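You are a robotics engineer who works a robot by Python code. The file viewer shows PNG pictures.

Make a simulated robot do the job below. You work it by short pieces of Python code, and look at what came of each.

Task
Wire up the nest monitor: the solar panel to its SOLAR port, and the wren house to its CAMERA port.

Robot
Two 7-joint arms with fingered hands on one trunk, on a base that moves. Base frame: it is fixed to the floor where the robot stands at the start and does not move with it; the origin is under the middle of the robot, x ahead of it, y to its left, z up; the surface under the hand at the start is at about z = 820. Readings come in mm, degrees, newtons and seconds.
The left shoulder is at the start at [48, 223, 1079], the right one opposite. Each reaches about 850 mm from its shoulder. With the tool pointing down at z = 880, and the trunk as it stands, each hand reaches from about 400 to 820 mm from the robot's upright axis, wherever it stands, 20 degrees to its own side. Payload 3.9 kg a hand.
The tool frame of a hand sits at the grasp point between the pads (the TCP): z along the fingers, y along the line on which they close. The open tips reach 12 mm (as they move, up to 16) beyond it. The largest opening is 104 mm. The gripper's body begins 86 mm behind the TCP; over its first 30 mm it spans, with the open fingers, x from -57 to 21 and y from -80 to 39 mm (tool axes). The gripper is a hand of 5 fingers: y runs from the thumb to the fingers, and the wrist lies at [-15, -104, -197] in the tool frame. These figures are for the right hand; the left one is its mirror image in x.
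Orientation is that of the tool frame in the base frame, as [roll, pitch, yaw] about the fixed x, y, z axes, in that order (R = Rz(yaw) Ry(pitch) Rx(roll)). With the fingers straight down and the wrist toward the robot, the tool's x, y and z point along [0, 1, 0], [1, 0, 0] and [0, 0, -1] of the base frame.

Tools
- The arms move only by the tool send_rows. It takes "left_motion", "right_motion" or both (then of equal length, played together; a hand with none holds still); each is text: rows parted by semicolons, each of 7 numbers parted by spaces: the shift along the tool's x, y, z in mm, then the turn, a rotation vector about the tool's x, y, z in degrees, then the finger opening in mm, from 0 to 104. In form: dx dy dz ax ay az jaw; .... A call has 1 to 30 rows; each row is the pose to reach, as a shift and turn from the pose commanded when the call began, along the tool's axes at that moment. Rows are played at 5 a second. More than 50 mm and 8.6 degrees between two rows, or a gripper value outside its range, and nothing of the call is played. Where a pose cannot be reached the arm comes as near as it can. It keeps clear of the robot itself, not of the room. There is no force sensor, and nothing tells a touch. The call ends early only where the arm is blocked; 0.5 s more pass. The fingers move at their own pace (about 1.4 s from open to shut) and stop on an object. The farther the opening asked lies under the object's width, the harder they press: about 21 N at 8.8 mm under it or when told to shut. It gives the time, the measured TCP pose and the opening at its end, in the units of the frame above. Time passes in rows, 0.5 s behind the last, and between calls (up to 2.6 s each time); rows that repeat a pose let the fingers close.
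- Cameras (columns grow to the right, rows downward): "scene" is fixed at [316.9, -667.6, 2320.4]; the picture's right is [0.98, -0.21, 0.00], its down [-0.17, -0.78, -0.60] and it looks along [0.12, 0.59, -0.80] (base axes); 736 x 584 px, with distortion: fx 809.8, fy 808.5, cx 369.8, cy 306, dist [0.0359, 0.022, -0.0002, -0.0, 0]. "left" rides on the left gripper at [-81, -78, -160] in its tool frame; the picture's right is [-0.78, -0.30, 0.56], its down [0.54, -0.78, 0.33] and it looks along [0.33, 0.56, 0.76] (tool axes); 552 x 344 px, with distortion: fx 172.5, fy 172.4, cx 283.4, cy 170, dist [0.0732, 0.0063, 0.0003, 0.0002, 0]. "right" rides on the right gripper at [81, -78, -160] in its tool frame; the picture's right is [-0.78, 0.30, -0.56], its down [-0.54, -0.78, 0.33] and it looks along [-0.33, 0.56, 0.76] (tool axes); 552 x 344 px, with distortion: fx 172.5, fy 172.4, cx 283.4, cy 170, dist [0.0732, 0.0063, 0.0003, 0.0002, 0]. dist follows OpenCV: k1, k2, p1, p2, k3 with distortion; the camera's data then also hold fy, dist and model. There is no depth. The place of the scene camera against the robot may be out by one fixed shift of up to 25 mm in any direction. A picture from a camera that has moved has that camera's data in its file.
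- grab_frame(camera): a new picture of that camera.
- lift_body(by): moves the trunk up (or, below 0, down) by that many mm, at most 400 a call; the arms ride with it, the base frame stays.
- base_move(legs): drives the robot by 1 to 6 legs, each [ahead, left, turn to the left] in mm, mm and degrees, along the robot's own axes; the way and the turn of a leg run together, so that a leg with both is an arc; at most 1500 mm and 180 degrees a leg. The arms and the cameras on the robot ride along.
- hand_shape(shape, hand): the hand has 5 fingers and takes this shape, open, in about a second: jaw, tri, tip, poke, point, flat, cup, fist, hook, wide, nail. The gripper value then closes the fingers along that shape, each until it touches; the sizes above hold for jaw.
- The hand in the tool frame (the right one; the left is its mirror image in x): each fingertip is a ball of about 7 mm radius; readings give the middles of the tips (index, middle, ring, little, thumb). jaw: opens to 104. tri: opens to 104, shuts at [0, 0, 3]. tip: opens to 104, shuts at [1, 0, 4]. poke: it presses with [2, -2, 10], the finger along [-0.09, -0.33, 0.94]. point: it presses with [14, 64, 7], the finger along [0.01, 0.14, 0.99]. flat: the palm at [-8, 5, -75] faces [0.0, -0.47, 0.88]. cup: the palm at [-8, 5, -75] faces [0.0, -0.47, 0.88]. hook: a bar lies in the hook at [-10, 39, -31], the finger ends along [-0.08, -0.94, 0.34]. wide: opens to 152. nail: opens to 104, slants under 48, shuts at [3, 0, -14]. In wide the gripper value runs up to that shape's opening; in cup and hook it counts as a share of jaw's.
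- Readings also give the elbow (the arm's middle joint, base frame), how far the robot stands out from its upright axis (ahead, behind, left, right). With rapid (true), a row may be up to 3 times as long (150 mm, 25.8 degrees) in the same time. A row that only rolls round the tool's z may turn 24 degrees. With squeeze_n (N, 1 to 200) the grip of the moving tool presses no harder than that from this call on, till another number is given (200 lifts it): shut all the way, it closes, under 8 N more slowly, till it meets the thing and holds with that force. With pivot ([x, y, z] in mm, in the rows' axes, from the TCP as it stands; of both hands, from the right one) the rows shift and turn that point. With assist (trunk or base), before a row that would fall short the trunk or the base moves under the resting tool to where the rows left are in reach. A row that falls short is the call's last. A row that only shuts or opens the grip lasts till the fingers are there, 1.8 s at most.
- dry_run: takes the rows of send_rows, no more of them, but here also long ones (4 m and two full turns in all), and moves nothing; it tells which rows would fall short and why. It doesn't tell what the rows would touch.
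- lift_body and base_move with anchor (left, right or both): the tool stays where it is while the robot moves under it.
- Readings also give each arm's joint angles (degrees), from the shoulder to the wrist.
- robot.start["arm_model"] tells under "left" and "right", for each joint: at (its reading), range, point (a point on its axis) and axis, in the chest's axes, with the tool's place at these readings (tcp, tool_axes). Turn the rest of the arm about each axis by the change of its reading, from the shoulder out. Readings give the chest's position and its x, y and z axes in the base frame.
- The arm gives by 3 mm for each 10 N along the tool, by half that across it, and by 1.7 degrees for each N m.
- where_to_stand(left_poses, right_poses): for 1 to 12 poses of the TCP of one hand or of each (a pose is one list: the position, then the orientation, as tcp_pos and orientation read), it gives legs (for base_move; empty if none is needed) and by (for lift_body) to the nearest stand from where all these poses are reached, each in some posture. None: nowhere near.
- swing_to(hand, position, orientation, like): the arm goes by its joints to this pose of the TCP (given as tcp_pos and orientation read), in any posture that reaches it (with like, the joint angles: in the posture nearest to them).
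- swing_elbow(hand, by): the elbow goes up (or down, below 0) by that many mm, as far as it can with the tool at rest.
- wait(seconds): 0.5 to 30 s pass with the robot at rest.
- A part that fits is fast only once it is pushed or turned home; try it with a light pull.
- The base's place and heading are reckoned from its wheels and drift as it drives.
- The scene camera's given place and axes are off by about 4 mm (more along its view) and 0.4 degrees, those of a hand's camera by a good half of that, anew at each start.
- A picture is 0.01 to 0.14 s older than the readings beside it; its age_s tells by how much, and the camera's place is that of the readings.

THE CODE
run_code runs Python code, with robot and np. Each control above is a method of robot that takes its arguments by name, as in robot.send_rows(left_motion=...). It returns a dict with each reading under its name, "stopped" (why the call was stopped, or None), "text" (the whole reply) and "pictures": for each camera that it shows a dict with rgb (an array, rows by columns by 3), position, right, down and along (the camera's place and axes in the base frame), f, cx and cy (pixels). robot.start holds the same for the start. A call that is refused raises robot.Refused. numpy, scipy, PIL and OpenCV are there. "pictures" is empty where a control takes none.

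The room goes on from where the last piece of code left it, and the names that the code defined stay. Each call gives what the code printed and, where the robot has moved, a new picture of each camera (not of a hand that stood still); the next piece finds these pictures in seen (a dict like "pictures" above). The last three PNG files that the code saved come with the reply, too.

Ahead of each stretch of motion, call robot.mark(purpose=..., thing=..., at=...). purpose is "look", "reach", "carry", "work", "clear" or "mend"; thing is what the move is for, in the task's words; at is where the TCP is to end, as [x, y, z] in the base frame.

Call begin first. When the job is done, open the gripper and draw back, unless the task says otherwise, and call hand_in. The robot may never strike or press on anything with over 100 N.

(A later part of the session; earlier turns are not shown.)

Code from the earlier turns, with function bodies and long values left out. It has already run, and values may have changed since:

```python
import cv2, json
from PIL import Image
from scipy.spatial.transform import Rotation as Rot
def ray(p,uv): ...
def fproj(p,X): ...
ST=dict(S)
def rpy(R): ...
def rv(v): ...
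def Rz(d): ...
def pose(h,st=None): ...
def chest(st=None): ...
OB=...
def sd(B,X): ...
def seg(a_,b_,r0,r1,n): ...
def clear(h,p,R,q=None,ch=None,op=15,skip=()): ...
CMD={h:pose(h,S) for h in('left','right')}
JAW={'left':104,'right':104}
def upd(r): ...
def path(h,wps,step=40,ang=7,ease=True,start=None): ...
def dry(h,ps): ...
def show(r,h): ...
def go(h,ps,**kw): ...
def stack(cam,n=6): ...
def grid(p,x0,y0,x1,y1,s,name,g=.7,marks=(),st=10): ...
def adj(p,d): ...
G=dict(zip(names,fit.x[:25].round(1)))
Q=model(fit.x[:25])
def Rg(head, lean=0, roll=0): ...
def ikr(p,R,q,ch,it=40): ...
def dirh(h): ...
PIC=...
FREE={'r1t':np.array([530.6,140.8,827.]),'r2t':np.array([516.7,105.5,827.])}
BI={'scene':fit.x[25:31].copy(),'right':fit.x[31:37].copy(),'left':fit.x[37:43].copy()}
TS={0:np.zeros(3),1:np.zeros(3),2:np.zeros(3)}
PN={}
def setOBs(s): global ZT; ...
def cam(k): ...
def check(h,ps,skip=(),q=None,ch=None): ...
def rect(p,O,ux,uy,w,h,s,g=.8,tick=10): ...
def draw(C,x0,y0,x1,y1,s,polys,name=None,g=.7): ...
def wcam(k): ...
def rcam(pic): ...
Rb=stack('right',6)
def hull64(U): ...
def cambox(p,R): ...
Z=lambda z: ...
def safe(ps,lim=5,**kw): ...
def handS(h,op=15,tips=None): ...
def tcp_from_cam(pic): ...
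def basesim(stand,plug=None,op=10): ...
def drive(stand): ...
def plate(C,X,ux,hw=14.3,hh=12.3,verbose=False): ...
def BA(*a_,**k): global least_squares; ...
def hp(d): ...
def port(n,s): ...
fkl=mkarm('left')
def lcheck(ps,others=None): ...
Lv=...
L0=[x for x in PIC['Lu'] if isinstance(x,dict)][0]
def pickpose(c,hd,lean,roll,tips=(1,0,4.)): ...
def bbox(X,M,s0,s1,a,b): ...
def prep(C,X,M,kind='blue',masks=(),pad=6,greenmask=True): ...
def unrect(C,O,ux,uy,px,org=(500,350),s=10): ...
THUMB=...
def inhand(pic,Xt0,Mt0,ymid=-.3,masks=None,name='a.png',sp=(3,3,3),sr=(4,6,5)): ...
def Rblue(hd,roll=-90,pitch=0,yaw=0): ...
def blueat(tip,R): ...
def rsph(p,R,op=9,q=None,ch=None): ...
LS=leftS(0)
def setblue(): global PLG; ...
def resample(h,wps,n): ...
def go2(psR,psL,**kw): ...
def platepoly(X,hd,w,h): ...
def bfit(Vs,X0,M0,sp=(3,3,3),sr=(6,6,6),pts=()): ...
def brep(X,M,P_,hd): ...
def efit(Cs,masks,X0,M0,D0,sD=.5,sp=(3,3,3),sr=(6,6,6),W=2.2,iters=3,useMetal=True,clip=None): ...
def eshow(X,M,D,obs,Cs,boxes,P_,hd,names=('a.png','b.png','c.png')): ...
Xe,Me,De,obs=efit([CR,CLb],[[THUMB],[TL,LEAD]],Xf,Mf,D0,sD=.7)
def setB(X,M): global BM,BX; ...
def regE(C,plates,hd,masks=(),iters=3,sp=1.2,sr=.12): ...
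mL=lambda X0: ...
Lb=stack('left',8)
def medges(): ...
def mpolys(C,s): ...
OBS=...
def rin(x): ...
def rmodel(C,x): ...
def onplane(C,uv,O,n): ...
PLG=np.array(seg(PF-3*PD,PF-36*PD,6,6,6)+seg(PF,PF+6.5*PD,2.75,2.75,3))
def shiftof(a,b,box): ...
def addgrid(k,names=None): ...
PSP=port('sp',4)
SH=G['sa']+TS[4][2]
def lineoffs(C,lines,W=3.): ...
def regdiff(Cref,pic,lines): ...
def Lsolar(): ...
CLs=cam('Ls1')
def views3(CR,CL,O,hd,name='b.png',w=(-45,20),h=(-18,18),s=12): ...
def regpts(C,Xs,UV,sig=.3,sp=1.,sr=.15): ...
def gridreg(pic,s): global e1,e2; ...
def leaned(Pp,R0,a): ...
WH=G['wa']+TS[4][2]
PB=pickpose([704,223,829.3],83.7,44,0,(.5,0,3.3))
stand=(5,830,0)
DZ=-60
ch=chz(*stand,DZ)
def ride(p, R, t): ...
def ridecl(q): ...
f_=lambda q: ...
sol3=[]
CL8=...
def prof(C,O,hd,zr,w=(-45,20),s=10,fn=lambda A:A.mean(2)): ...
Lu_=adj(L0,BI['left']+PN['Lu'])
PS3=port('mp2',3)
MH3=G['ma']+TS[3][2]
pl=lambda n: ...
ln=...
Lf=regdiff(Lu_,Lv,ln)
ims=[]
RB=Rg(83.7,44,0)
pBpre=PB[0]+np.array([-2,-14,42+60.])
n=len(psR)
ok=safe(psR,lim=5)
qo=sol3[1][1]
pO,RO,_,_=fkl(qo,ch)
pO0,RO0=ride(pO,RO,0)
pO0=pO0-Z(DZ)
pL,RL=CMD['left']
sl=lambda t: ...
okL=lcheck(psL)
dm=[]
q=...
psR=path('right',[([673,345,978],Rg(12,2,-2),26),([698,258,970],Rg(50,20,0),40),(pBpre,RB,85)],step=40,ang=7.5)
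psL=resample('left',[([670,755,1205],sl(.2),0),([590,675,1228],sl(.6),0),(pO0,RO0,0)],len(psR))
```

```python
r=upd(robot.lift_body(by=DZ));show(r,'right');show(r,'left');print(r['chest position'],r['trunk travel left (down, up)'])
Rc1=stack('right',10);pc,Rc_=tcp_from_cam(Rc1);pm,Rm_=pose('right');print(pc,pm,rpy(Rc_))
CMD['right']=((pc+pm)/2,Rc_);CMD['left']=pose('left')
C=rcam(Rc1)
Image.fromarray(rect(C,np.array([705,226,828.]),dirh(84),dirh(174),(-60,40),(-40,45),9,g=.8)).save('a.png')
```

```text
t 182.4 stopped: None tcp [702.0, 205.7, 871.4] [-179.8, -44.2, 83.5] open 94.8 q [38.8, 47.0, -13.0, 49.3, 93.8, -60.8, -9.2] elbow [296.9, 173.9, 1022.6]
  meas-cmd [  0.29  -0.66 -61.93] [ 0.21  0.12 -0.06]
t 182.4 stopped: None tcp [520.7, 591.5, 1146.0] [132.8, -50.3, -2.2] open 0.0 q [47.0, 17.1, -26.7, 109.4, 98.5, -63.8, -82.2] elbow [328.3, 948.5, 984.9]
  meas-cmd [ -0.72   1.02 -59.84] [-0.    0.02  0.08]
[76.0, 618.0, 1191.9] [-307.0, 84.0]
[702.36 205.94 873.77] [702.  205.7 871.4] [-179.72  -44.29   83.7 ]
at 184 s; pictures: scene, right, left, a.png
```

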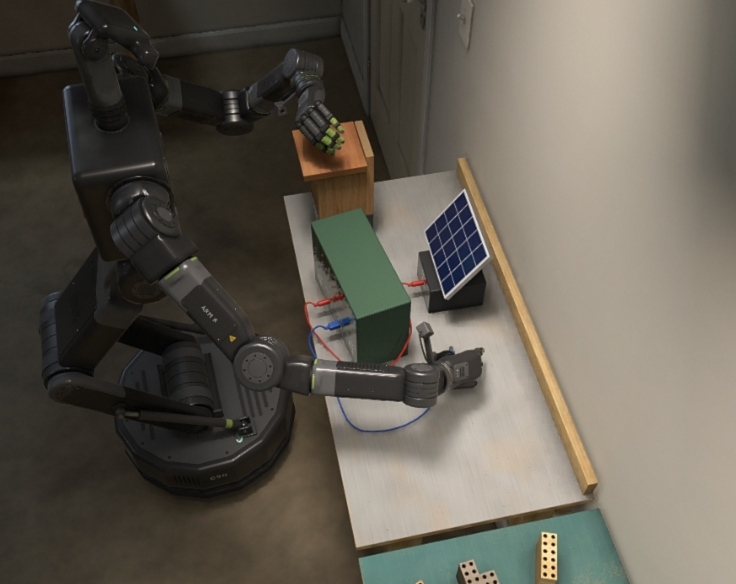

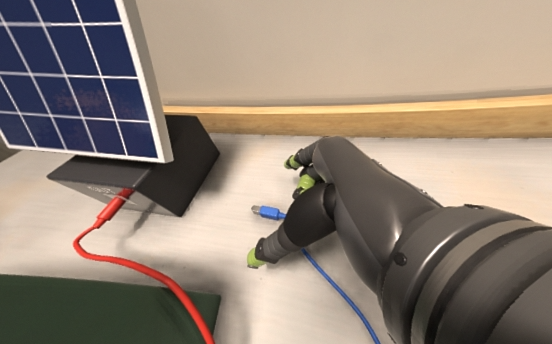

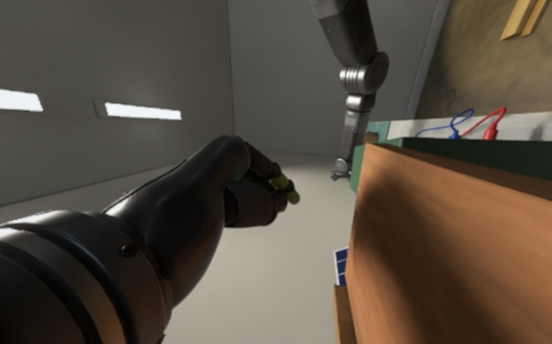

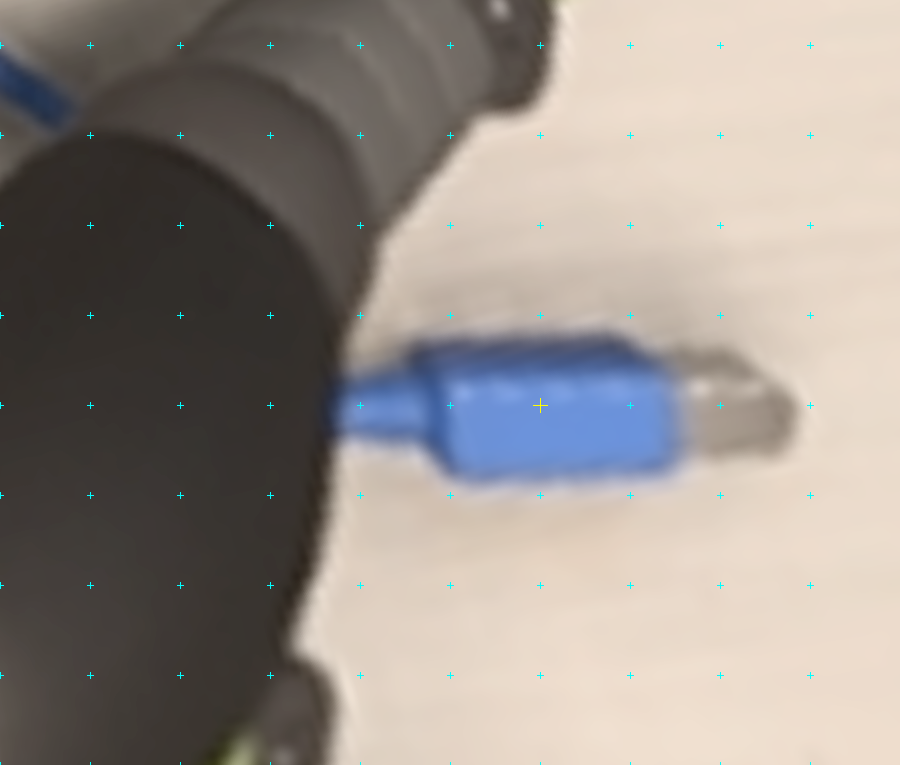

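```python
X0=np.array([705,226,828.1])+12.8*dirh(84)+.5*dirh(174)
Xe,Me,D_,obs=efit([C],[[unrect(C,np.array([705,226,828.]),dirh(84),dirh(174),[(0,0),(560,0),(540,110),(385,250),(345,380),(330,765),(0,765)],org=(540,405),s=9)]],X0,Rz(86.3),De,sD=.05,sp=(3,3,.05),sr=(.2,.2,4));print(Xe,hp(Me[:,0]))
hdB=hp(Me[:,0])[0];cB=Xe-15.5*Me[:,0]-(pc-CMD['right'][0]);cB[2]=829.3
pG,RG_=pickpose(cB,hdB,44,0,(.5,0,3.3))
ps=path('right',[(pG-3*dirh(hdB)+Z(18),RG_,23),(pG,RG_,22)],step=9,ang=7)
for i,(p,R,j) in enumerate(ps): ps[i]=(p,R,max(22,96-18*(i+1)))
print(len(ps),pG)
if safe(ps,lim=5):
    robot.mark(purpose='reach',thing='free blue plug of the camera cable',at=[float(v) for v in pG])
    r=go('right',ps);print(r['right_fingertips'])
    Rc2=stack('right',8);C=rcam(Rc2);print(tcp_from_cam(Rc2)[0]-CMD['right'][0])
    Image.fromarray(rect(C,np.array([cB[0],cB[1],829.]),dirh(hdB),dirh(hdB+90),(-50,40),(-35,35),10,g=.8)).save('a.png')
```

```text
38 rms 1.26 x [ 0.09 -0.53  0.    0.04 -0.01 -1.78] D [25.27 10.18 14.3  12.05  7.54 12.31] sig [0.17 0.22 0.05 0.2  0.2  0.73]
[705.93 238.25 828.1 ] (np.float64(84.51888954650278), np.float64(0.012036811270187964))
7 [704.02 220.06 831.33]
clearances {'ik': (0, 0)} end q [ 38.  43. -13.  45.  94. -59. -15.]
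t 187.6 stopped: None tcp [705.9, 220.5, 831.6] [179.7, -43.9, 84.5] open 20.7 q [38.3, 43.0, -12.9, 44.6, 93.7, -58.4, -15.1] elbow [302.9, 193.3, 1009.6]
  meas-cmd [1.88 0.44 0.27] [-0.12 -0.21 -0.23]
[[1.5, 14.2, 3.0], [-9.5, -4.0, -48.2], [-24.6, -7.7, -56.4], [-36.1, -8.1, -62.0], [0.6, -15.8, 1.9]]
[0.88 0.28 0.89]
at 188 s; pictures: scene, right, a.png
```

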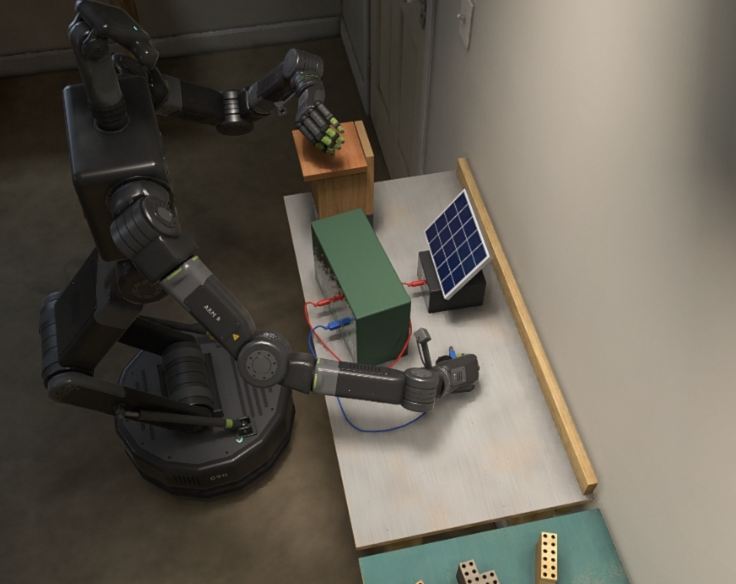

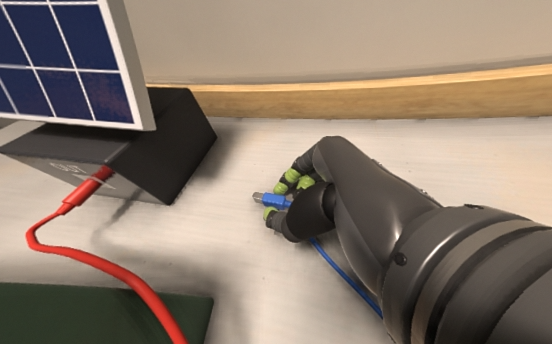

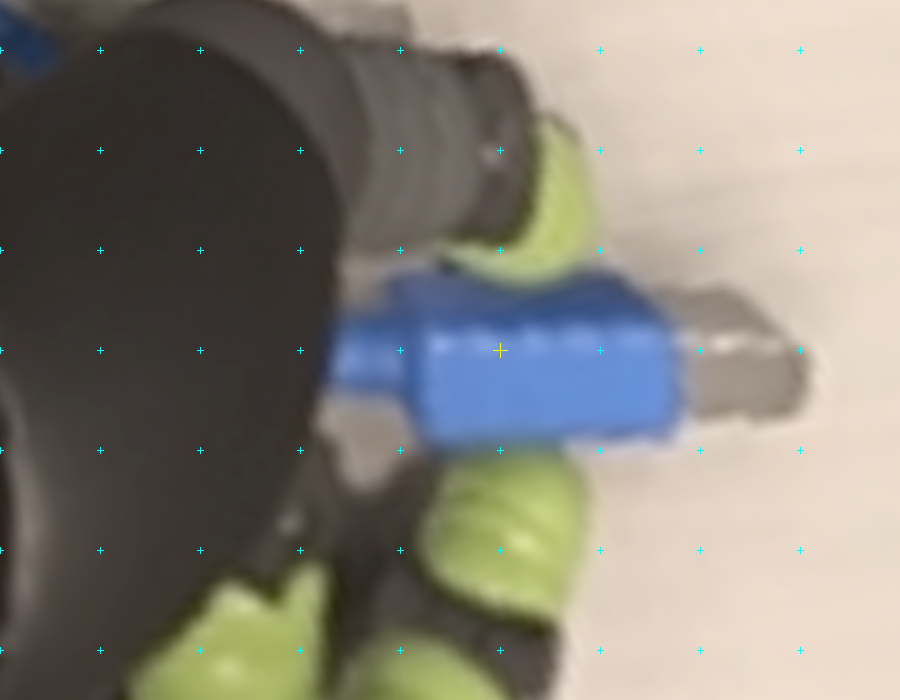

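```python
p0,R0=CMD['right']
ps=[(p0,R0,0),(p0,R0,0),(p0+Z(5),R0,0),(p0+Z(16)-3*dirh(hdB),R0,0),(p0+Z(32)-10*dirh(hdB)+[-4,0,0],R0,0)]
if safe(ps,lim=5):
    r=go('right',ps,squeeze_n=21);print(r['right_fingertips'])
    Rc3=stack('right',10)
    BX0=np.array([.5,0,3.3])+rv([0,-44,0])@[15.5,0,1.]
    d_=np.array([np.cos(np.radians(44)),0,np.sin(np.radians(44))]);Mt0=np.c_[d_,[0,-1,0],np.cross(d_,[0,-1,0])];Xt0=np.array([.5,0,3.3])+Mt0@[15.3,.5,-1]
    BX,BM=inhand(Rc3,Xt0,Mt0,sr=(1.5,2,5));setblue();print(BX,BM)
```

```text
clearances {'ik': (0, 0)} end q [ 38.  46. -13.  50.  94. -60. -10.]
t 189.6 stopped: None tcp [698.7, 210.7, 863.6] [179.8, -43.9, 84.4] open 7.2 q [37.4, 46.3, -12.2, 50.0, 93.4, -60.2, -10.2] elbow [296.0, 175.6, 1017.3]
  meas-cmd [-0.36  0.59  0.27] [-0.11 -0.13 -0.26]
[[1.5, 10.3, 3.7], [-8.2, -3.4, -56.9], [-23.9, -5.8, -63.7], [-36.0, -7.9, -68.9], [0.9, -12.3, 2.5]]
x [-0.29  0.18 -1.69 -2.31  2.31  1.84] sig [0.25 0.32 0.71 2.1  2.12 0.92] pinch in plug frame [-15.04   0.01   2.01]
[ 9.42 -0.68 15.66] [[ 0.69 -0.05  0.72]
 [-0.03 -1.   -0.04]
 [ 0.72  0.01 -0.69]]
at 190 s; pictures: scene, right, a.png
```

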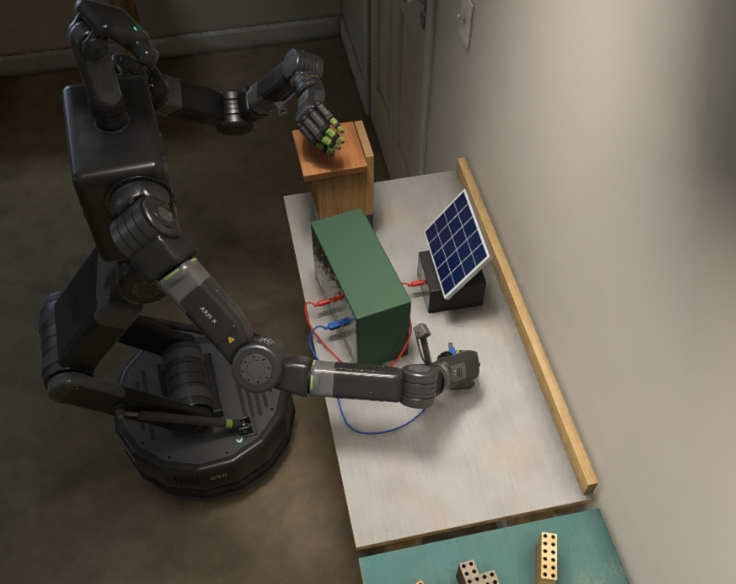

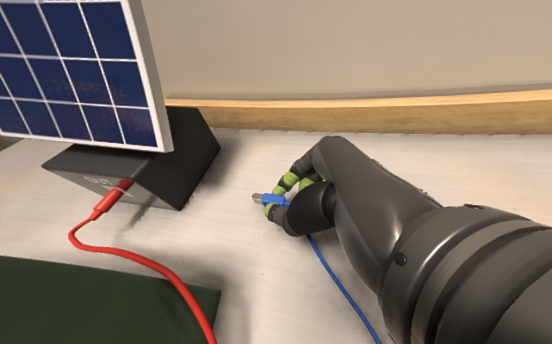

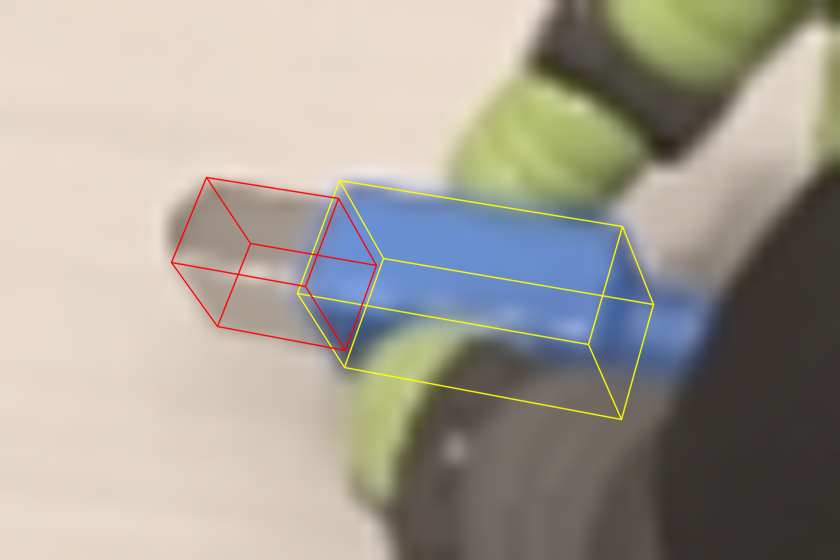

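```python
Rw0=Rblue(WH+4,-88)
psR=path('right',[([650,160,915],Rg(72,44,-12),0),([550,125,945],Rg(45,44,-45),0),([452,170,945],Rw0,0)],step=38,ang=7.8)
print(len(psR));ok=safe(psR,lim=15,plug=PLG);check('right',psR[1::3],skip=('table',))
```

```text
18
clearances {'ik': (0, 0)} end q [-42.  51.  50. 102. 111. -72. 113.]
[670.65 177.11 897.88] 0 [ 32.  55. -11.  60.  93. -62.   7.] 0.0 288 {}
[612.99 141.84 930.93] 0 [ 20.  67.  -7.  71.  96. -65.  34.] 0.0 321 {}
[561.57 125.84 944.32] 0 [  2.  78.   2.  77. 106. -67.  54.] 0.0 340 {}
[519.87 127.45 945.  ] 0 [-27.  74.  30.  82. 110. -71.  71.] 0.0 337 {}
[483.46 140.27 945.  ] 0 [-35.  62.  43.  90. 109. -75.  90.] 0.0 316 {}
[455.34 165.32 945.  ] 0 [-42.  52.  49. 100. 111. -72. 110.] 0.0 288 {}
at 190 s; pictures: scene
```

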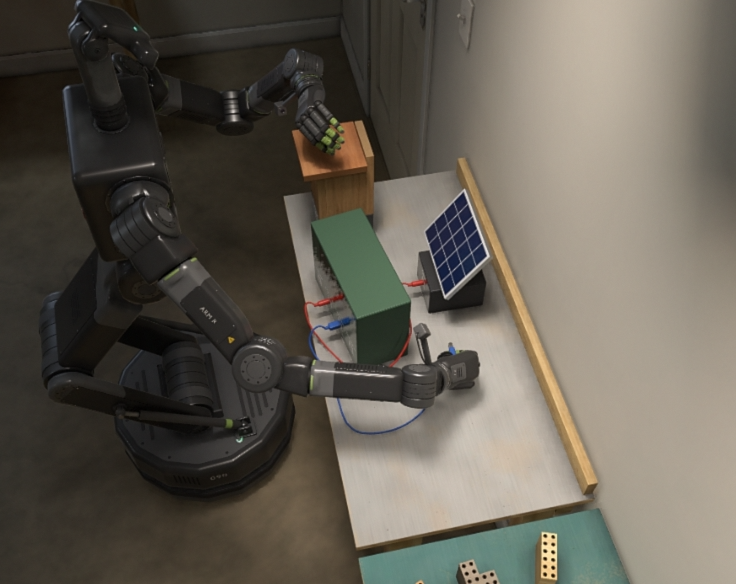

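```python
robot.mark(purpose='carry',thing='blue plug to the CAMERA port of the wren house',at=[440,665,870])
if ok:
    r=go('right',psR);print(r['right_fingertips'])
    print(basesim(stand,PLG))
    pL,RL=pose('left');qL=np.array(ST['left_joint angles']);J=fkl(qL,chest())[2]
    XL=np.vstack([np.c_[pL+LS[:,:3]@RL.T,LS[:,3]],seg(J[5],J[3],48,58,6),seg(J[3],J[1],58,60,4)]);b0=np.array(ST['robot x, y, heading'])
    for t in(0,.25,.5,.75,1):
        X=(XL[:,:3]-[b0[0],b0[1],0])@Rz((stand[2]-b0[2])*t).T+np.r_[b0[:2]+(np.array(stand[:2])-b0[:2])*t,0];print(t,{k:round(float((sd(Bx,X)-XL[:,3]).min())) for k,Bx in OB.items() if k in('wren','roof','mon','table')})
    print(ST['stands out'])
```

```text
t 194.3 stopped: None tcp [451.5, 171.7, 943.7] [-91.0, 1.4, -42.3] open 8.8 q [-41.5, 50.8, 49.2, 101.7, 110.4, -72.1, 112.5] elbow [22.1, 127.7, 1039.2]
  meas-cmd [-0.5  1.7 -1.3] [-0.01 -0.1  -0.04]
[[1.5, 10.3, 3.7], [-7.5, -1.4, -58.8], [-24.6, -4.1, -65.4], [-37.1, -6.3, -70.9], [1.5, -10.6, 2.8]]
[421.71 216.11 945.  ] {} {}
[391.32 262.37 945.  ] {} {}
[360.81 308.78 945.  ] {} {}
[330.19 355.33 945.  ] {} {}
True
0 {'table': 182, 'mon': 136, 'wren': 46, 'roof': 41}
0.25 {'table': 221, 'mon': 165, 'wren': 46, 'roof': 62}
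0.5 {'table': 257, 'mon': 199, 'wren': 46, 'roof': 62}
0.75 {'table': 296, 'mon': 238, 'wren': 52, 'roof': 62}
1 {'table': 313, 'mon': 280, 'wren': 78, 'roof': 69}
[462.0, 364.0, 379.0, 663.0]
at 194 s; pictures: scene, right
```

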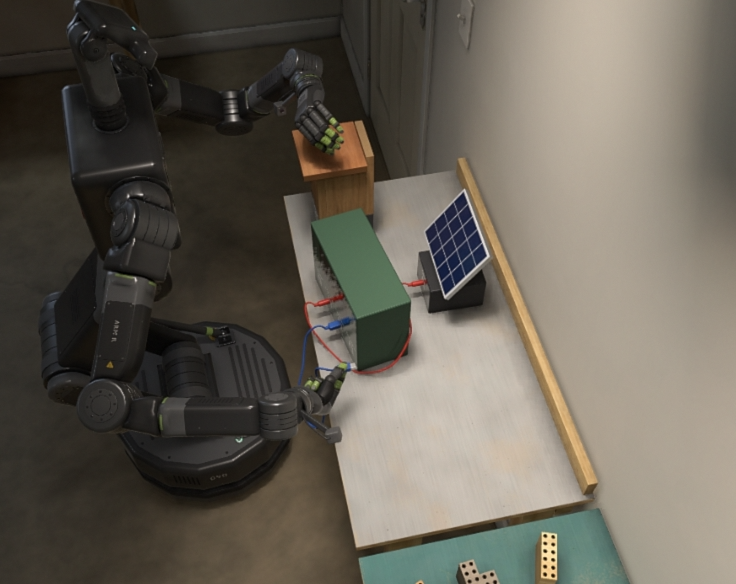

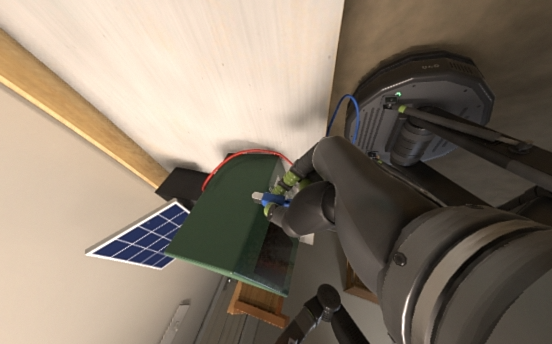

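```python
r=drive(stand);show(r,'left')
Rw1=stack('right',10);Lw1=stack('left',14)
TS[5]=TS[4].copy()
C=rcam(Rw1);A1=draw(C,0,0,552,344,2,mpolys(C,5));CLw=adj(Lw1,BI['left']);A2=draw(CLw,0,0,552,344,2,mpolys(CLw,5))
Image.fromarray(np.vstack([A1,A2])).save('a.png')
```

```text
[  6.2 829.1  -0.1]
t 196.9 stopped: None tcp [333.2, 354.9, 944.1] [-91.0, 1.4, -46.8] open 8.8 q [-41.6, 50.7, 49.2, 102.0, 110.1, -71.7, 112.9] elbow [-100.3, 345.7, 1037.8]
  meas-cmd [ 2.63  1.03 -0.9 ] [-0.02 -0.1  -0.34]
t 196.9 stopped: None tcp [431.6, 767.8, 1145.2] [132.9, -50.3, -6.5] open 0.0 q [46.9, 17.1, -26.8, 109.2, 98.5, -63.7, -82.4] elbow [268.7, 1139.1, 983.4]
  meas-cmd [ 1.65 -1.4  -0.8 ] [ 0.06 -0.01 -0.02]
at 197 s; pictures: scene, right, left, a.png
```

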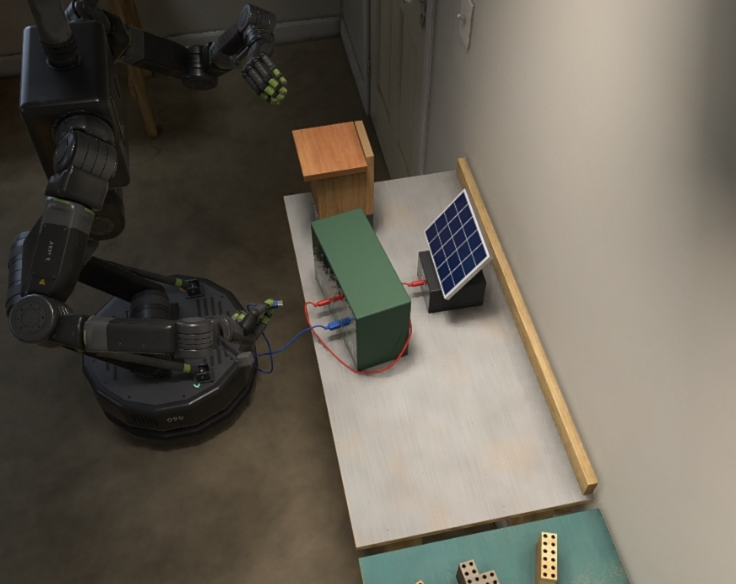

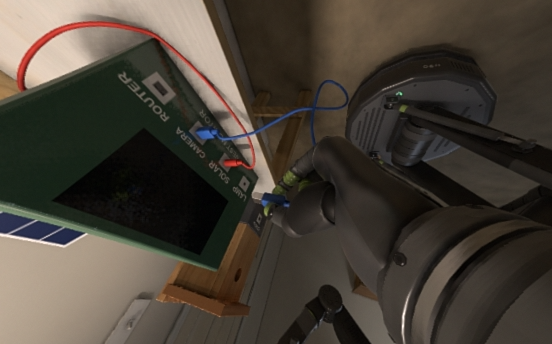

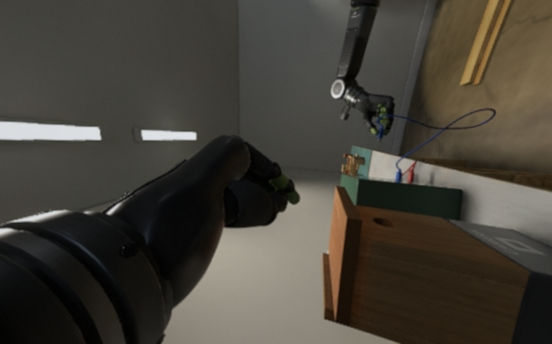

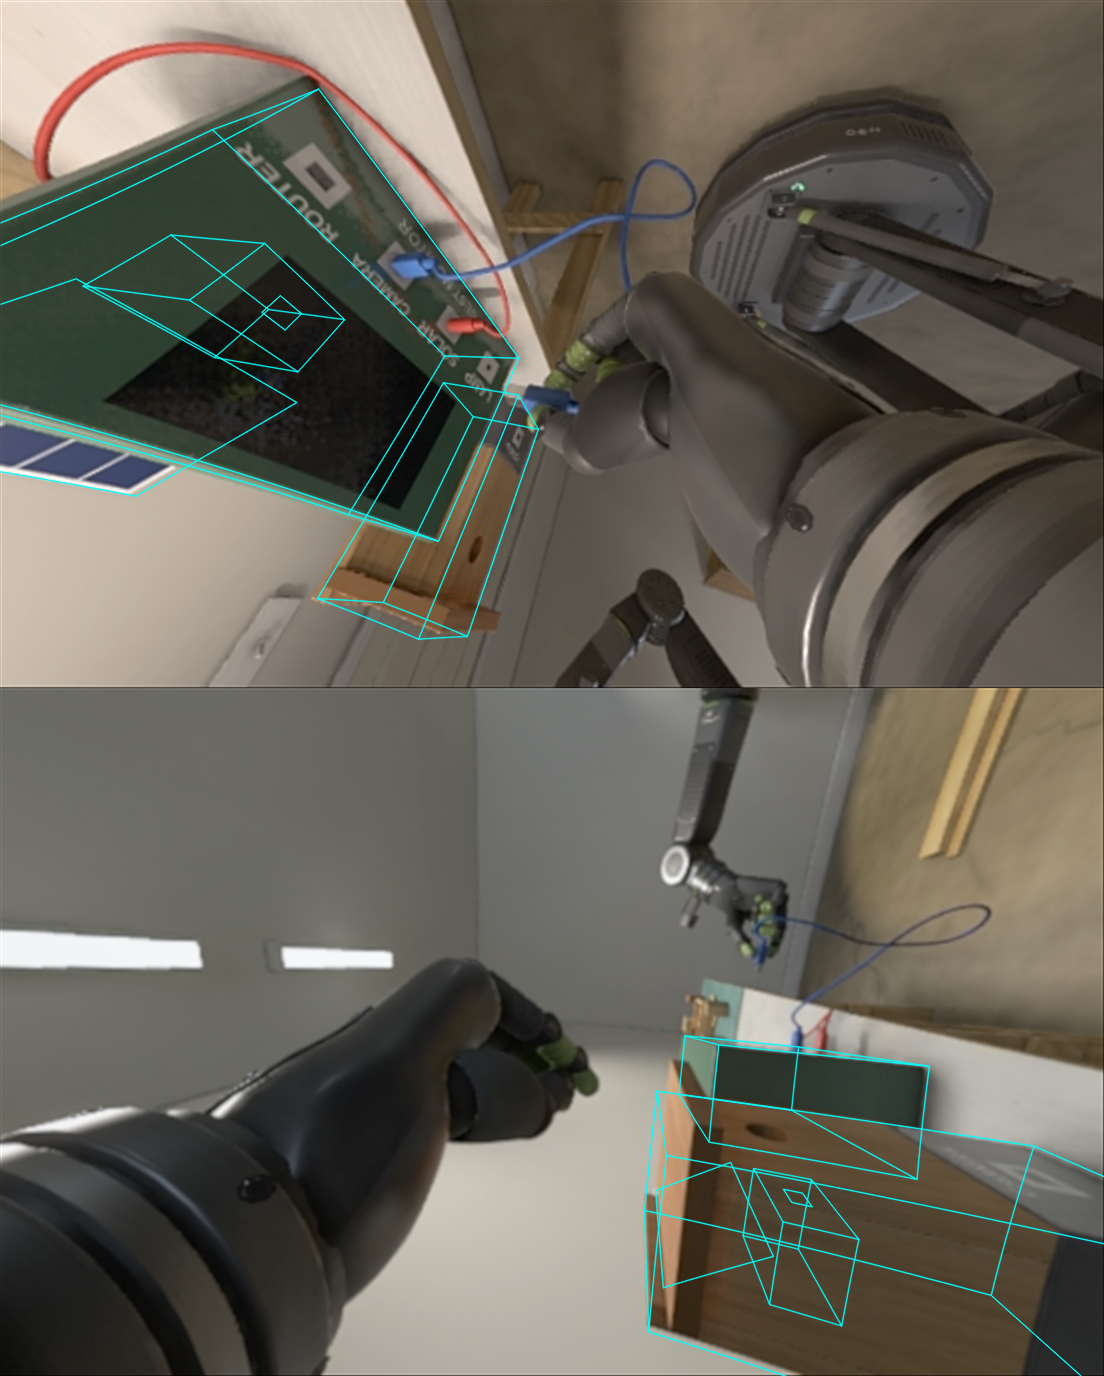

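```python
PIC['Rw1']=(Rw1,'right',5);PIC['Lw1']=(Lw1,'left',5)
uw=Rz(G['wa'])[:,1];Pw_=Q['wbnf']+Rz(G['wa'])@[-1.2,G['wW']/2,42.8]
X1=plate(wcam('L1'),Pw_-1.7*uw,uw,verbose=True);FREE['wp']=X1.copy()
OBS.append(('L1','wp',tuple(fproj(wcam('L1'),X1[None])[0]),.25))
tmp=[('Rw1','mp0',(159,87.5),1.),('Rw1','mp3',(244,183.5),1.),('Lw1','wp',(521.5,246),1.5),('Rw1','wp',(258.5,218.5),1.)]
OBS+=tmp;BA(quiet=True)
for o in tmp: OBS.remove(o)
MU=Rz(G['ma'])[:,1]
for k,n,u,sg in(('Rw1','mp0',MU,.25),('Rw1','mp3',MU,.3),('Lw1','wp',uw,.35),('Rw1','wp',uw,.4)):
    X=plate(wcam(k),FREE[n],u,verbose=True);print(k,n,X-FREE[n]);OBS.append((k,n,tuple(fproj(wcam(k),X[None])[0]),sg))
BA();setOBs(5)
PWo=port('wp',5);WH=G['wa']+TS[5][2];dW,nW=dirh(WH),dirh(WH+90);print(PWo,WH)
ims=[rect(wcam(k),FREE['wp'],-Rz(G['wa'])[:,1],[0,0,1],(-70,70),(-45,45),4,g=.6) for k in('L1','Lw1','Rw1')]
Image.fromarray(np.vstack(ims)).save('a.png')
```

```text
plate [483.73 683.84 864.2 ] 27.71 23.82
bias {'scene': [13.38, 0.86, 3.02, 0.12, -0.1, -0.11], 'right': [2.73, 2.27, -1.72, -0.02, -0.11, 0.3], 'left': [-0.74, 1.68, 2.23, 0.09, -0.01, 0.26]}
T {0: [0.0, 0.0, 0.0], 1: [-5.24, -12.83, -0.21], 2: [-4.08, -12.8, -0.37], 3: [-2.3, -15.73, -0.31], 4: [-3.86, -17.4, -0.49], 5: [-2.63, -22.13, -0.36]}
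{'mp0': [493.3, 288.4, 863.9], 'mp1': [481.9, 355.7, 863.9], 'mp2': [470.5, 423.0, 863.9], 'mp3': [459.1, 490.2, 863.9], 'sc0': [490.4, 305.8, 914.5], 'sc1': [462.1, 472.7, 914.8], 'sp': [689.1, 431.3, 863.7], 'wp': [486.7, 686.9, 863.8]}
out []
pn {'Ls1': [-0.2, -0.4, 0.0, -0.1, 0.0, 0.1], 'Rs2': [-0.2, -0.4, 0.0, -0.0, -0.0, 0.0], 'Rs3': [0.0, -0.0, -0.0, -0.0, -0.0, 0.0], 'Rw1': [0.1, 0.1, 0.1, 0.0, -0.0, 0.0], 'Lw1': [-0.2, -0.0, 0.2, -0.0, 0.0, -0.0]}
plate [493.22 289.05 863.18] 27.66 23.84
Rw1 mp0 [-0.11  0.66 -0.68]
plate [459.06 490.33 863.64] 27.23 23.5
Rw1 mp3 [-0.01  0.08 -0.25]
plate [486.74 684.45 864.91] 28.23 24.0
Lw1 wp [ 0.03 -2.49  1.11]
plate [486.7  688.28 862.49] 28.78 23.36
Rw1 wp [-0.01  1.34 -1.31]
{'zt': 821.1, 'mx': 500.4, 'my': 253.0, 'ma': 9.7, 'mL': 277.0, 'mD': 117.4, 'mH': 195.2, 'sx': 689.0, 'sy': 372.7, 'sa': -1.0, 'sW': 116.8, 'sD': 126.9, 'sH': 81.3, 'wx': 486.0, 'wy': 626.4, 'wa': 0.5, 'wW': 118.6, 'wD': 128.9, 'wH': 267.4, 'plx': 20.0, 'plz': 103.6, 'ptx': 105.6, 'ptz': 225.1, 'py0': -40.8, 'py1': 156.8}
bias {'scene': [13.72, 1.12, 3.17, 0.12, -0.08, -0.09], 'right': [2.72, 2.36, -1.65, -0.03, -0.1, 0.31], 'left': [-0.56, 1.63, 2.19, 0.1, -0.04, 0.28]}
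T {0: [0.0, 0.0, 0.0], 1: [-5.01, -12.35, -0.25], 2: [-3.78, -12.56, -0.4], 3: [-2.03, -15.51, -0.34], 4: [-3.53, -17.08, -0.53], 5: [-2.1, -22.25, -0.62]}
{'mp0': [493.0, 288.2, 863.8], 'mp1': [481.6, 355.5, 863.8], 'mp2': [470.1, 422.7, 863.8], 'mp3': [458.7, 489.9, 863.9], 'sc0': [490.0, 305.6, 914.5], 'sc1': [461.7, 472.4, 914.7], 'sp': [688.7, 431.1, 863.7], 'wp': [484.4, 684.4, 863.9]}
out []
pn {'Ls1': [-0.2, -0.4, 0.1, -0.1, 0.0, 0.1], 'Rs2': [-0.2, -0.4, 0.1, -0.0, -0.0, 0.0], 'Rs3': [-0.0, 0.0, -0.0, 0.0, -0.0, -0.0], 'Rw1': [-0.1, 0.1, -0.1, 0.0, 0.0, 0.0], 'Lw1': [0.0, -0.1, -0.0, -0.0, -0.0, 0.0]}
[485.4  663.38 863.88] -0.08723597335627176
at 197 s; pictures: a.png
```

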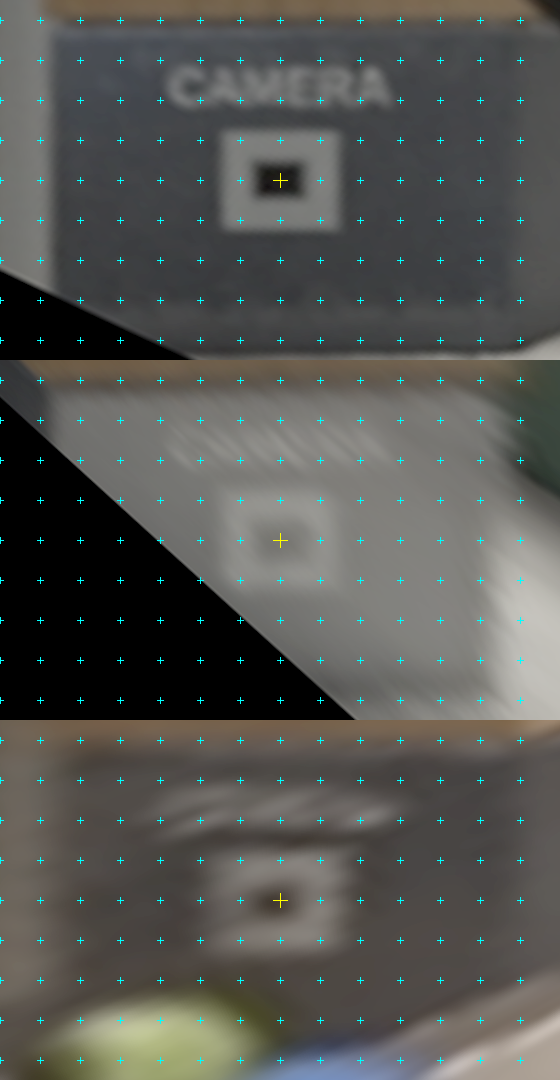

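```python
pc,Rc_=tcp_from_cam(adj(Rw1,PN['Rw1']));print(pc,CMD['right'][0]);CMD['right']=(pc,Rc_);CMD['left']=pose('left')
Rst=Rblue(WH,-89);pst=blueat(PWo-18*dW+Z(4),Rst)
psR=path('right',[([375,520,935],Rst,0),(pst+[-18,-14,14],Rst,0),(pst,Rst,0)],step=36,ang=7)
print(len(psR),pst);ok=safe(psR,lim=12,plug=PLG);check('right',psR[1::3],skip=('table',))
pin=blueat(PWo+12.2*dW,Rst);print(clear('right',pin,Rst,op=9),cambox(pin,Rst))
if ok:
    robot.mark(purpose='carry',thing='blue plug to the CAMERA port of the wren house',at=[float(v) for v in pst])
    r=go('right',psR);print(r['right_fingertips'])
    Rw2=stack('right',12);Lw2=stack('left',14)
    Image.fromarray(grid(rcam(Rw2),215,165,300,225,12,None,g=.6)).save('a.png')
    Image.fromarray(grid(adj(Lw2,BI['left']),460,170,552,275,9,None,g=.65)).save('b.png')
```

```text
[331.73 354.32 943.71] [330.57 353.87 945.  ]
11 [437.34 659.47 867.67]
clearances {'ik': (0, 0), 'plug-wren': (18.2, 10), 'wren': (39, 10)} end q [ -2.  44. -18. 121.  54. -46. 166.]
[343.99 407.23 942.76] 0 [-42.  50.  45. 112. 106. -65. 121.] 0.0 279 {}
[371.53 508.48 936.12] 0 [-38.  55.  29. 124.  93. -50. 139.] 0.0 253 {}
[399.25 604.74 906.67] 0 [-17.  58.  -4. 128.  66. -40. 164.] 0.0 192 {}
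[437.34 659.47 867.67] 0 [ -2.  46. -20. 121.  54. -45. 167.] 0.0 167 {'wren': (39, 8)}
{'table': (5, 3), 'mon': (37, 49), 'wren': (9, 8)} {'mon': 34.7}
t 199.8 stopped: None tcp [436.5, 662.5, 867.4] [-90.3, 2.4, -46.2] open 6.0 q [-5.0, 36.8, -10.9, 120.5, 54.5, -52.7, 158.8] elbow [14.2, 411.9, 926.2]
  meas-cmd [-0.84  3.03 -0.27] [0.19 0.08 0.22]
[[6.7, 9.5, 4.2], [-7.5, -1.4, -58.8], [-24.6, -4.1, -65.4], [-37.1, -6.3, -70.9], [-2.1, -9.3, 1.7]]
at 203 s; pictures: scene, right, a.png, b.png
```

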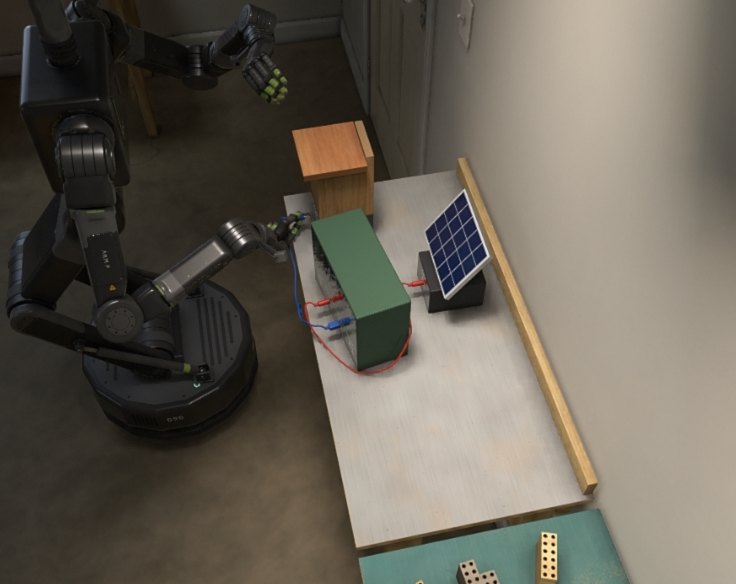

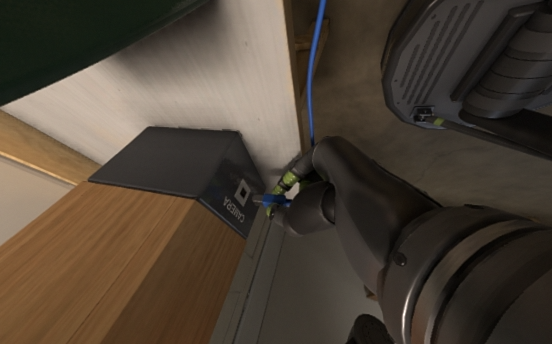

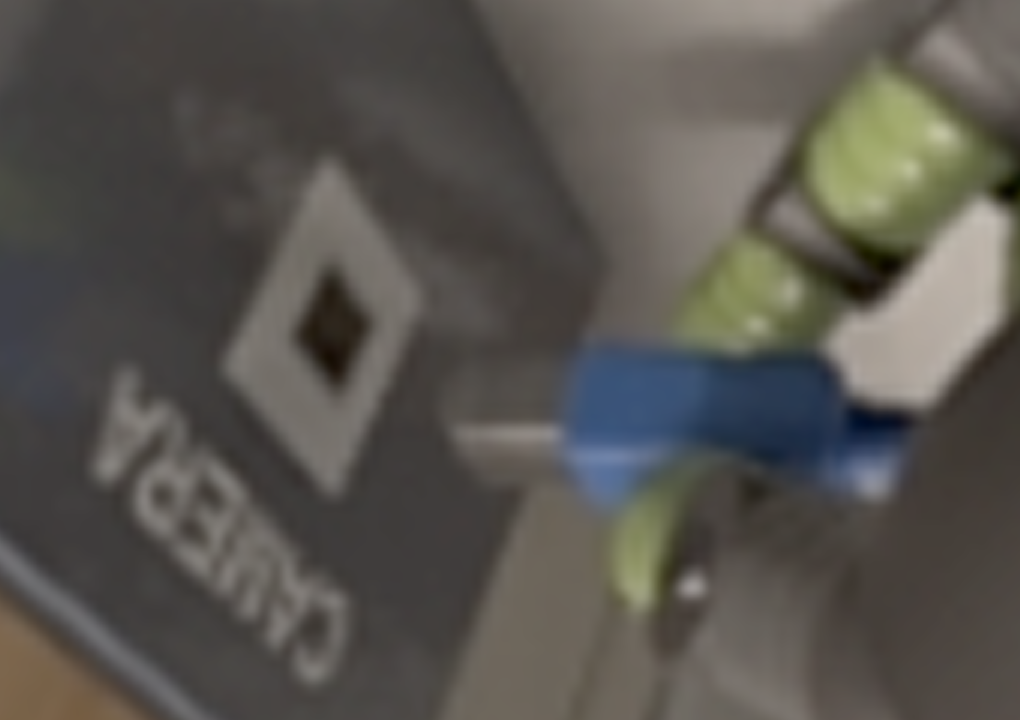

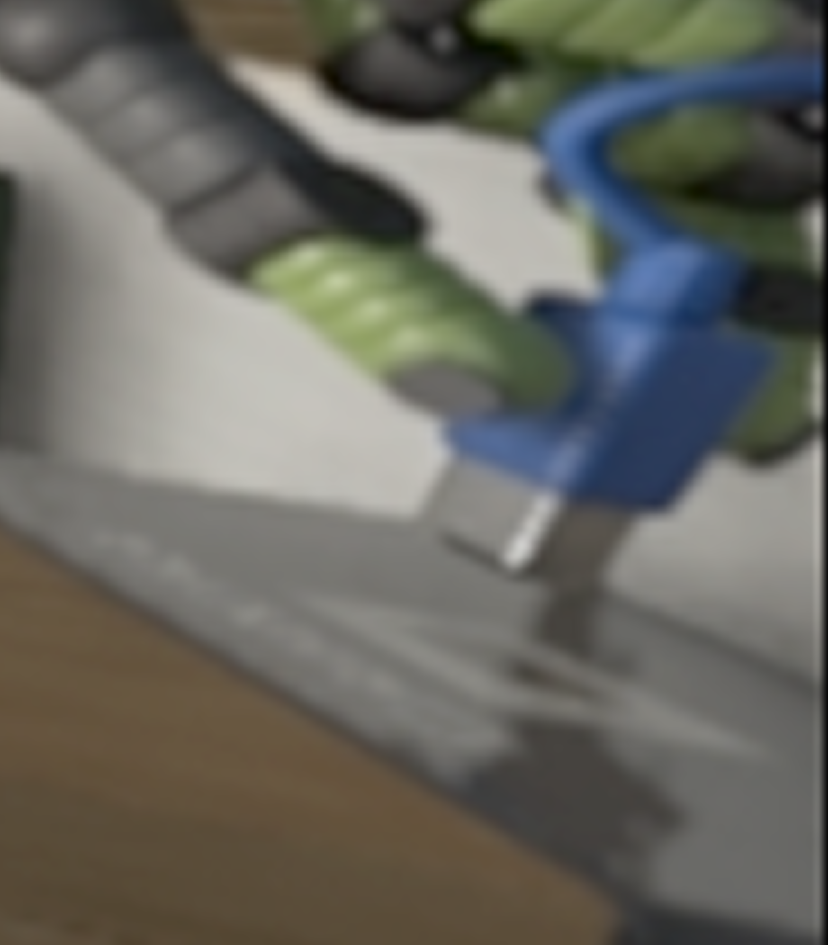

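```python
CLw=cam('Lw1')
def eccreg(Cref,pic,boxes):
    P3=[];UV=[]
    for bx_,X in boxes:
        s,cc=shiftof(Cref,pic,bx_);u=np.array([(bx_[0]+bx_[2])/2,(bx_[1]+bx_[3])/2]);o,d=ray(Cref,u);Xp=o+d*X;P3.append(Xp);UV.append(fproj(Cref,Xp[None])[0]+s);print(s.round(2),round(cc,3),end='; ')
    C1=dict(Cref);C1['rgb']=pic['rgb'];return adj(C1,regpts(C1,np.array(P3),np.array(UV),sig=.12))
LB=[((318,200,372,262),260),((318,270,372,335),200),((505,262,550,335),300)]
CLw2=eccreg(CLw,Lw2,LB)
Xp=plate(CLw,PWo,nW);print('ref plate off',Xp-PWo)
CRw2=regE(rcam(Rw2),[PWo],WH)
p_,R_=tcp_from_cam(Rw2);X0=p_+R_@BX;M0=R_@BM;brep(X0,M0,PWo,WH)
g9=lambda l:np.array(l,float)/9+[460,170]-.5
TLw=g9([(0,0),(190,0),(430,220),(530,310),(585,370),(560,420),(470,425),(390,400),(0,200)]);LEADw=g9([(530,50),(830,50),(830,130),(700,240),(620,260),(530,170)])
Xf,Mf=bfit([prep(CRw2,X0,M0,masks=[THUMB]),prep(CLw2,X0,M0,masks=[TLw,LEADw])],X0,M0,sr=(5,6,10));brep(Xf,Mf,PWo,WH)
Xe,Me,D_,obs=efit([CRw2,CLw2],[[THUMB],[TLw,LEADw]],Xf,Mf,De,sD=.1);brep(Xe,Me,PWo,WH)
eshow(Xe,Me,D_,obs,[CRw2,CLw2],[(228,172,298,222),(480,185,552,265)],PWo,WH)
```

```text
[-0.26 -0.59] 0.955; [-0.33 -0.96] 0.924; [-0.67 -1.08] 0.934; reg [ 0.23  0.61 -0.01  0.02 -0.02 -0.02] [ 0. -0. -0.  0. -0.  0.]
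ref plate off [0.   0.12 0.1 ]
reg 29 [ 0.12  0.47  0.19  0.01  0.01 -0.01] 0.16
tip in port frame [-16.62   1.33   2.81] yaw 0.1 pitch -0.1 left side up by -0.9
x [-0.42  1.83  2.12 12.04 -2.29  8.33] sig [0.07 0.18 0.13 1.19 0.51 0.36]
tip in port frame [-17.18   2.51   6.65] yaw -3.0 pitch 7.9 left side up by 11.2
78 rms 1.4 x [ 0.36 -0.28 -0.52 -9.05  1.62 -0.09] D [25.34 10.19 14.3  11.96  7.53 12.32] sig [0.12 0.15 0.12 1.23 0.79 0.6 ]
tip in port frame [-16.81   2.58   6.15] yaw -1.3 pitch 8.0 left side up by 2.1
at 203 s; pictures: a.png, b.png
```

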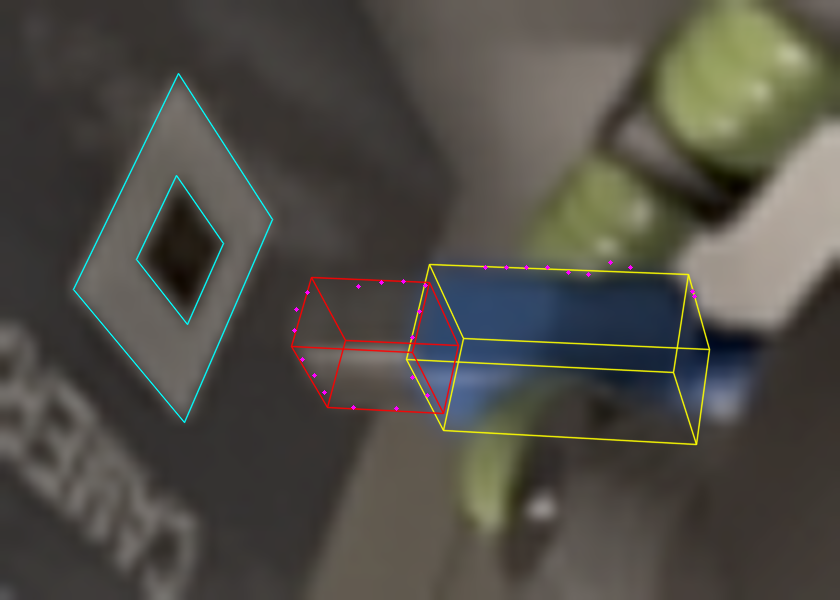

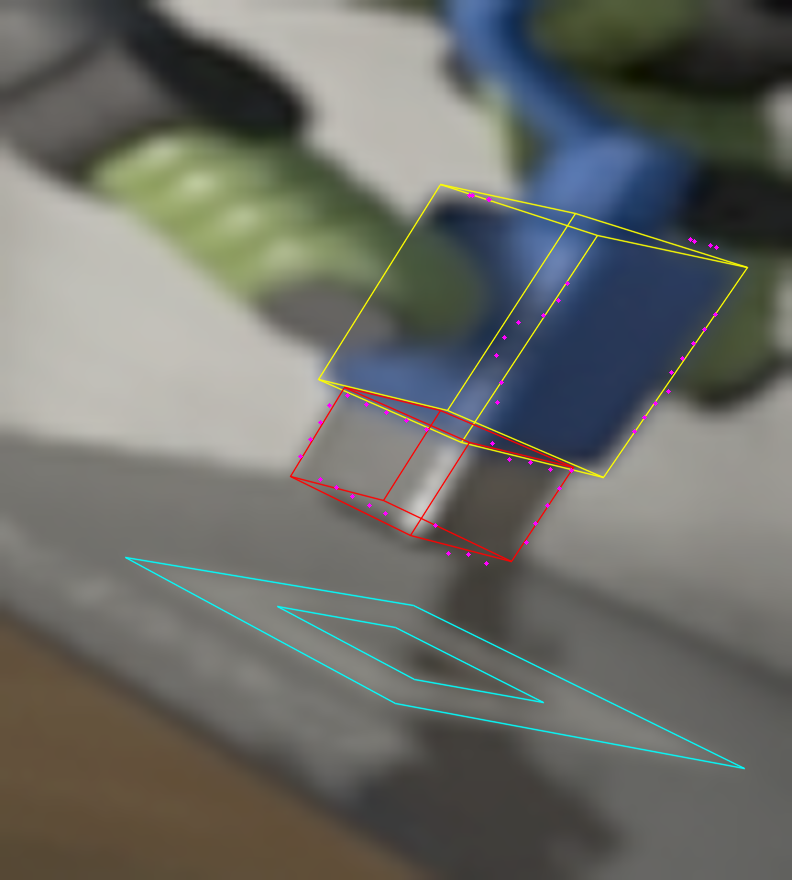

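```python
setB(Xe,Me)
Rin=Rblue(WH,-90,pitch=.5)
pin=blueat(PWo+12.2*dW,Rin);print(pin,rpy(Rin),clear('right',pin,Rin,op=9),cambox(pin,Rin))
ps=path('right',[(blueat(PWo-2.5*dW,Rin),Rin,0)],step=6,ang=3)
print(len(ps),dry('right',ps+[(pin+8*dW,Rin,0)])[:200])
if safe(ps,lim=5):
    robot.mark(purpose='work',thing='blue plug into the CAMERA port of the wren house',at=[float(v) for v in pin])
    r=go('right',ps);print(ST['right_fingertips'])
    Xref=Xe.copy();CLr=CLw2
    def wmeas(shift=0,sr=(3,3,3),plates=None):
        global Rb,Lb,Xe,Me,CLn,CRn
        Rb=stack('right',10);Lb=stack('left',14);c0=rcam(Rb);p,R=tcp_from_cam(Rb);X0=p+R@BX-shift*dW;M0=R@BM
        print('cam-cmd',Rz(-WH)@(p-CMD['right'][0]),ST['right_fingertips'][0],ST['right_fingertips'][4])
        pm=[hull64(fproj(c0,np.vstack([bbox(X0,M0,-25,0,11,15),bbox(X0,M0,0,max(1,min(12,(PWo-X0)@dW)),8,12)])))]
        CRn=regE(c0,[PWo],WH,masks=pm+[THUMB]);CLn=eccreg(CLw,Lb,LB)
        mk=[m+(fproj(CLn,X0[None]-15*dW)-fproj(CLr,Xref[None]-15*dW))[0] for m in(TLw,LEADw)]
        Xe,Me,D_,obs=efit([CRn,CLn],[[THUMB],mk],X0,M0,De,sD=.05,sr=sr,clip=(PWo-(2 if shift==0 else 0)*dW,dW));brep(Xe,Me,PWo,WH)
        eshow(Xe,Me,D_,obs,[CRn,CLn],[(228,172,298,222),(480,192,552,272)],PWo,WH)
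    wmeas()
```

```text
[466.47 656.21 865.88] [-97.2    6.03 -45.75] {'table': (11, 3), 'mon': (23, 49), 'wren': (8, 8)} {'mon': 20.2}
4 every row is in reach
right fingertips at the last pose, as now bent (base frame): [[476.0, 659.0, 855.0], [428.0, 621.0, 877.0], [411.0, 629.0, 881.0], [400.0, 634.0, 884.0], [478.0, 660.0, 877.0]]
clearances {'wren': (24, 3), 'ik': (0, 0), 'mon': (37, 3)} end q [  3.  38. -13. 118.  57. -63. 163.]
t 207.5 stopped: None tcp [452.3, 657.8, 867.1] [-97.0, 5.9, -45.6] open 6.5 q [2.9, 38.0, -13.1, 117.6, 57.4, -62.6, 162.9] elbow [49.0, 408.7, 929.1]
  meas-cmd [0.53 1.57 1.22] [ 0.04 -0.23  0.13]
[[0.7, 10.3, 4.6], [-7.5, -1.4, -58.8], [-24.6, -4.1, -65.4], [-36.7, -4.4, -71.2], [-1.1, -10.6, 3.4]]
cam-cmd [ 0.04  0.95 -0.18] [0.7, 10.3, 4.6] [-1.1, -10.6, 3.4]
reg 22 [-0.17 -0.08  0.28 -0.01  0.02 -0.01] 0.31
[-0.34 -0.67] 0.946; [-0.43 -1.07] 0.894; [-0.67 -1.77] 0.966; reg [ 0.67  0.67 -0.01 -0.01 -0.01 -0.19] [ 0. -0.  0.  0. -0.  0.]
53 rms 1.81 x [-0.1  -1.3  -0.22 -5.82  1.79 -1.6 ] D [25.29 10.12 14.29 12.05  7.56 12.33] sig [0.19 0.22 0.15 1.24 0.88 0.71]
tip in port frame [-2.58  0.12 -0.67] yaw 1.9 pitch -1.1 left side up by -5.8
at 210 s; pictures: scene, right, a.png, b.png
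```

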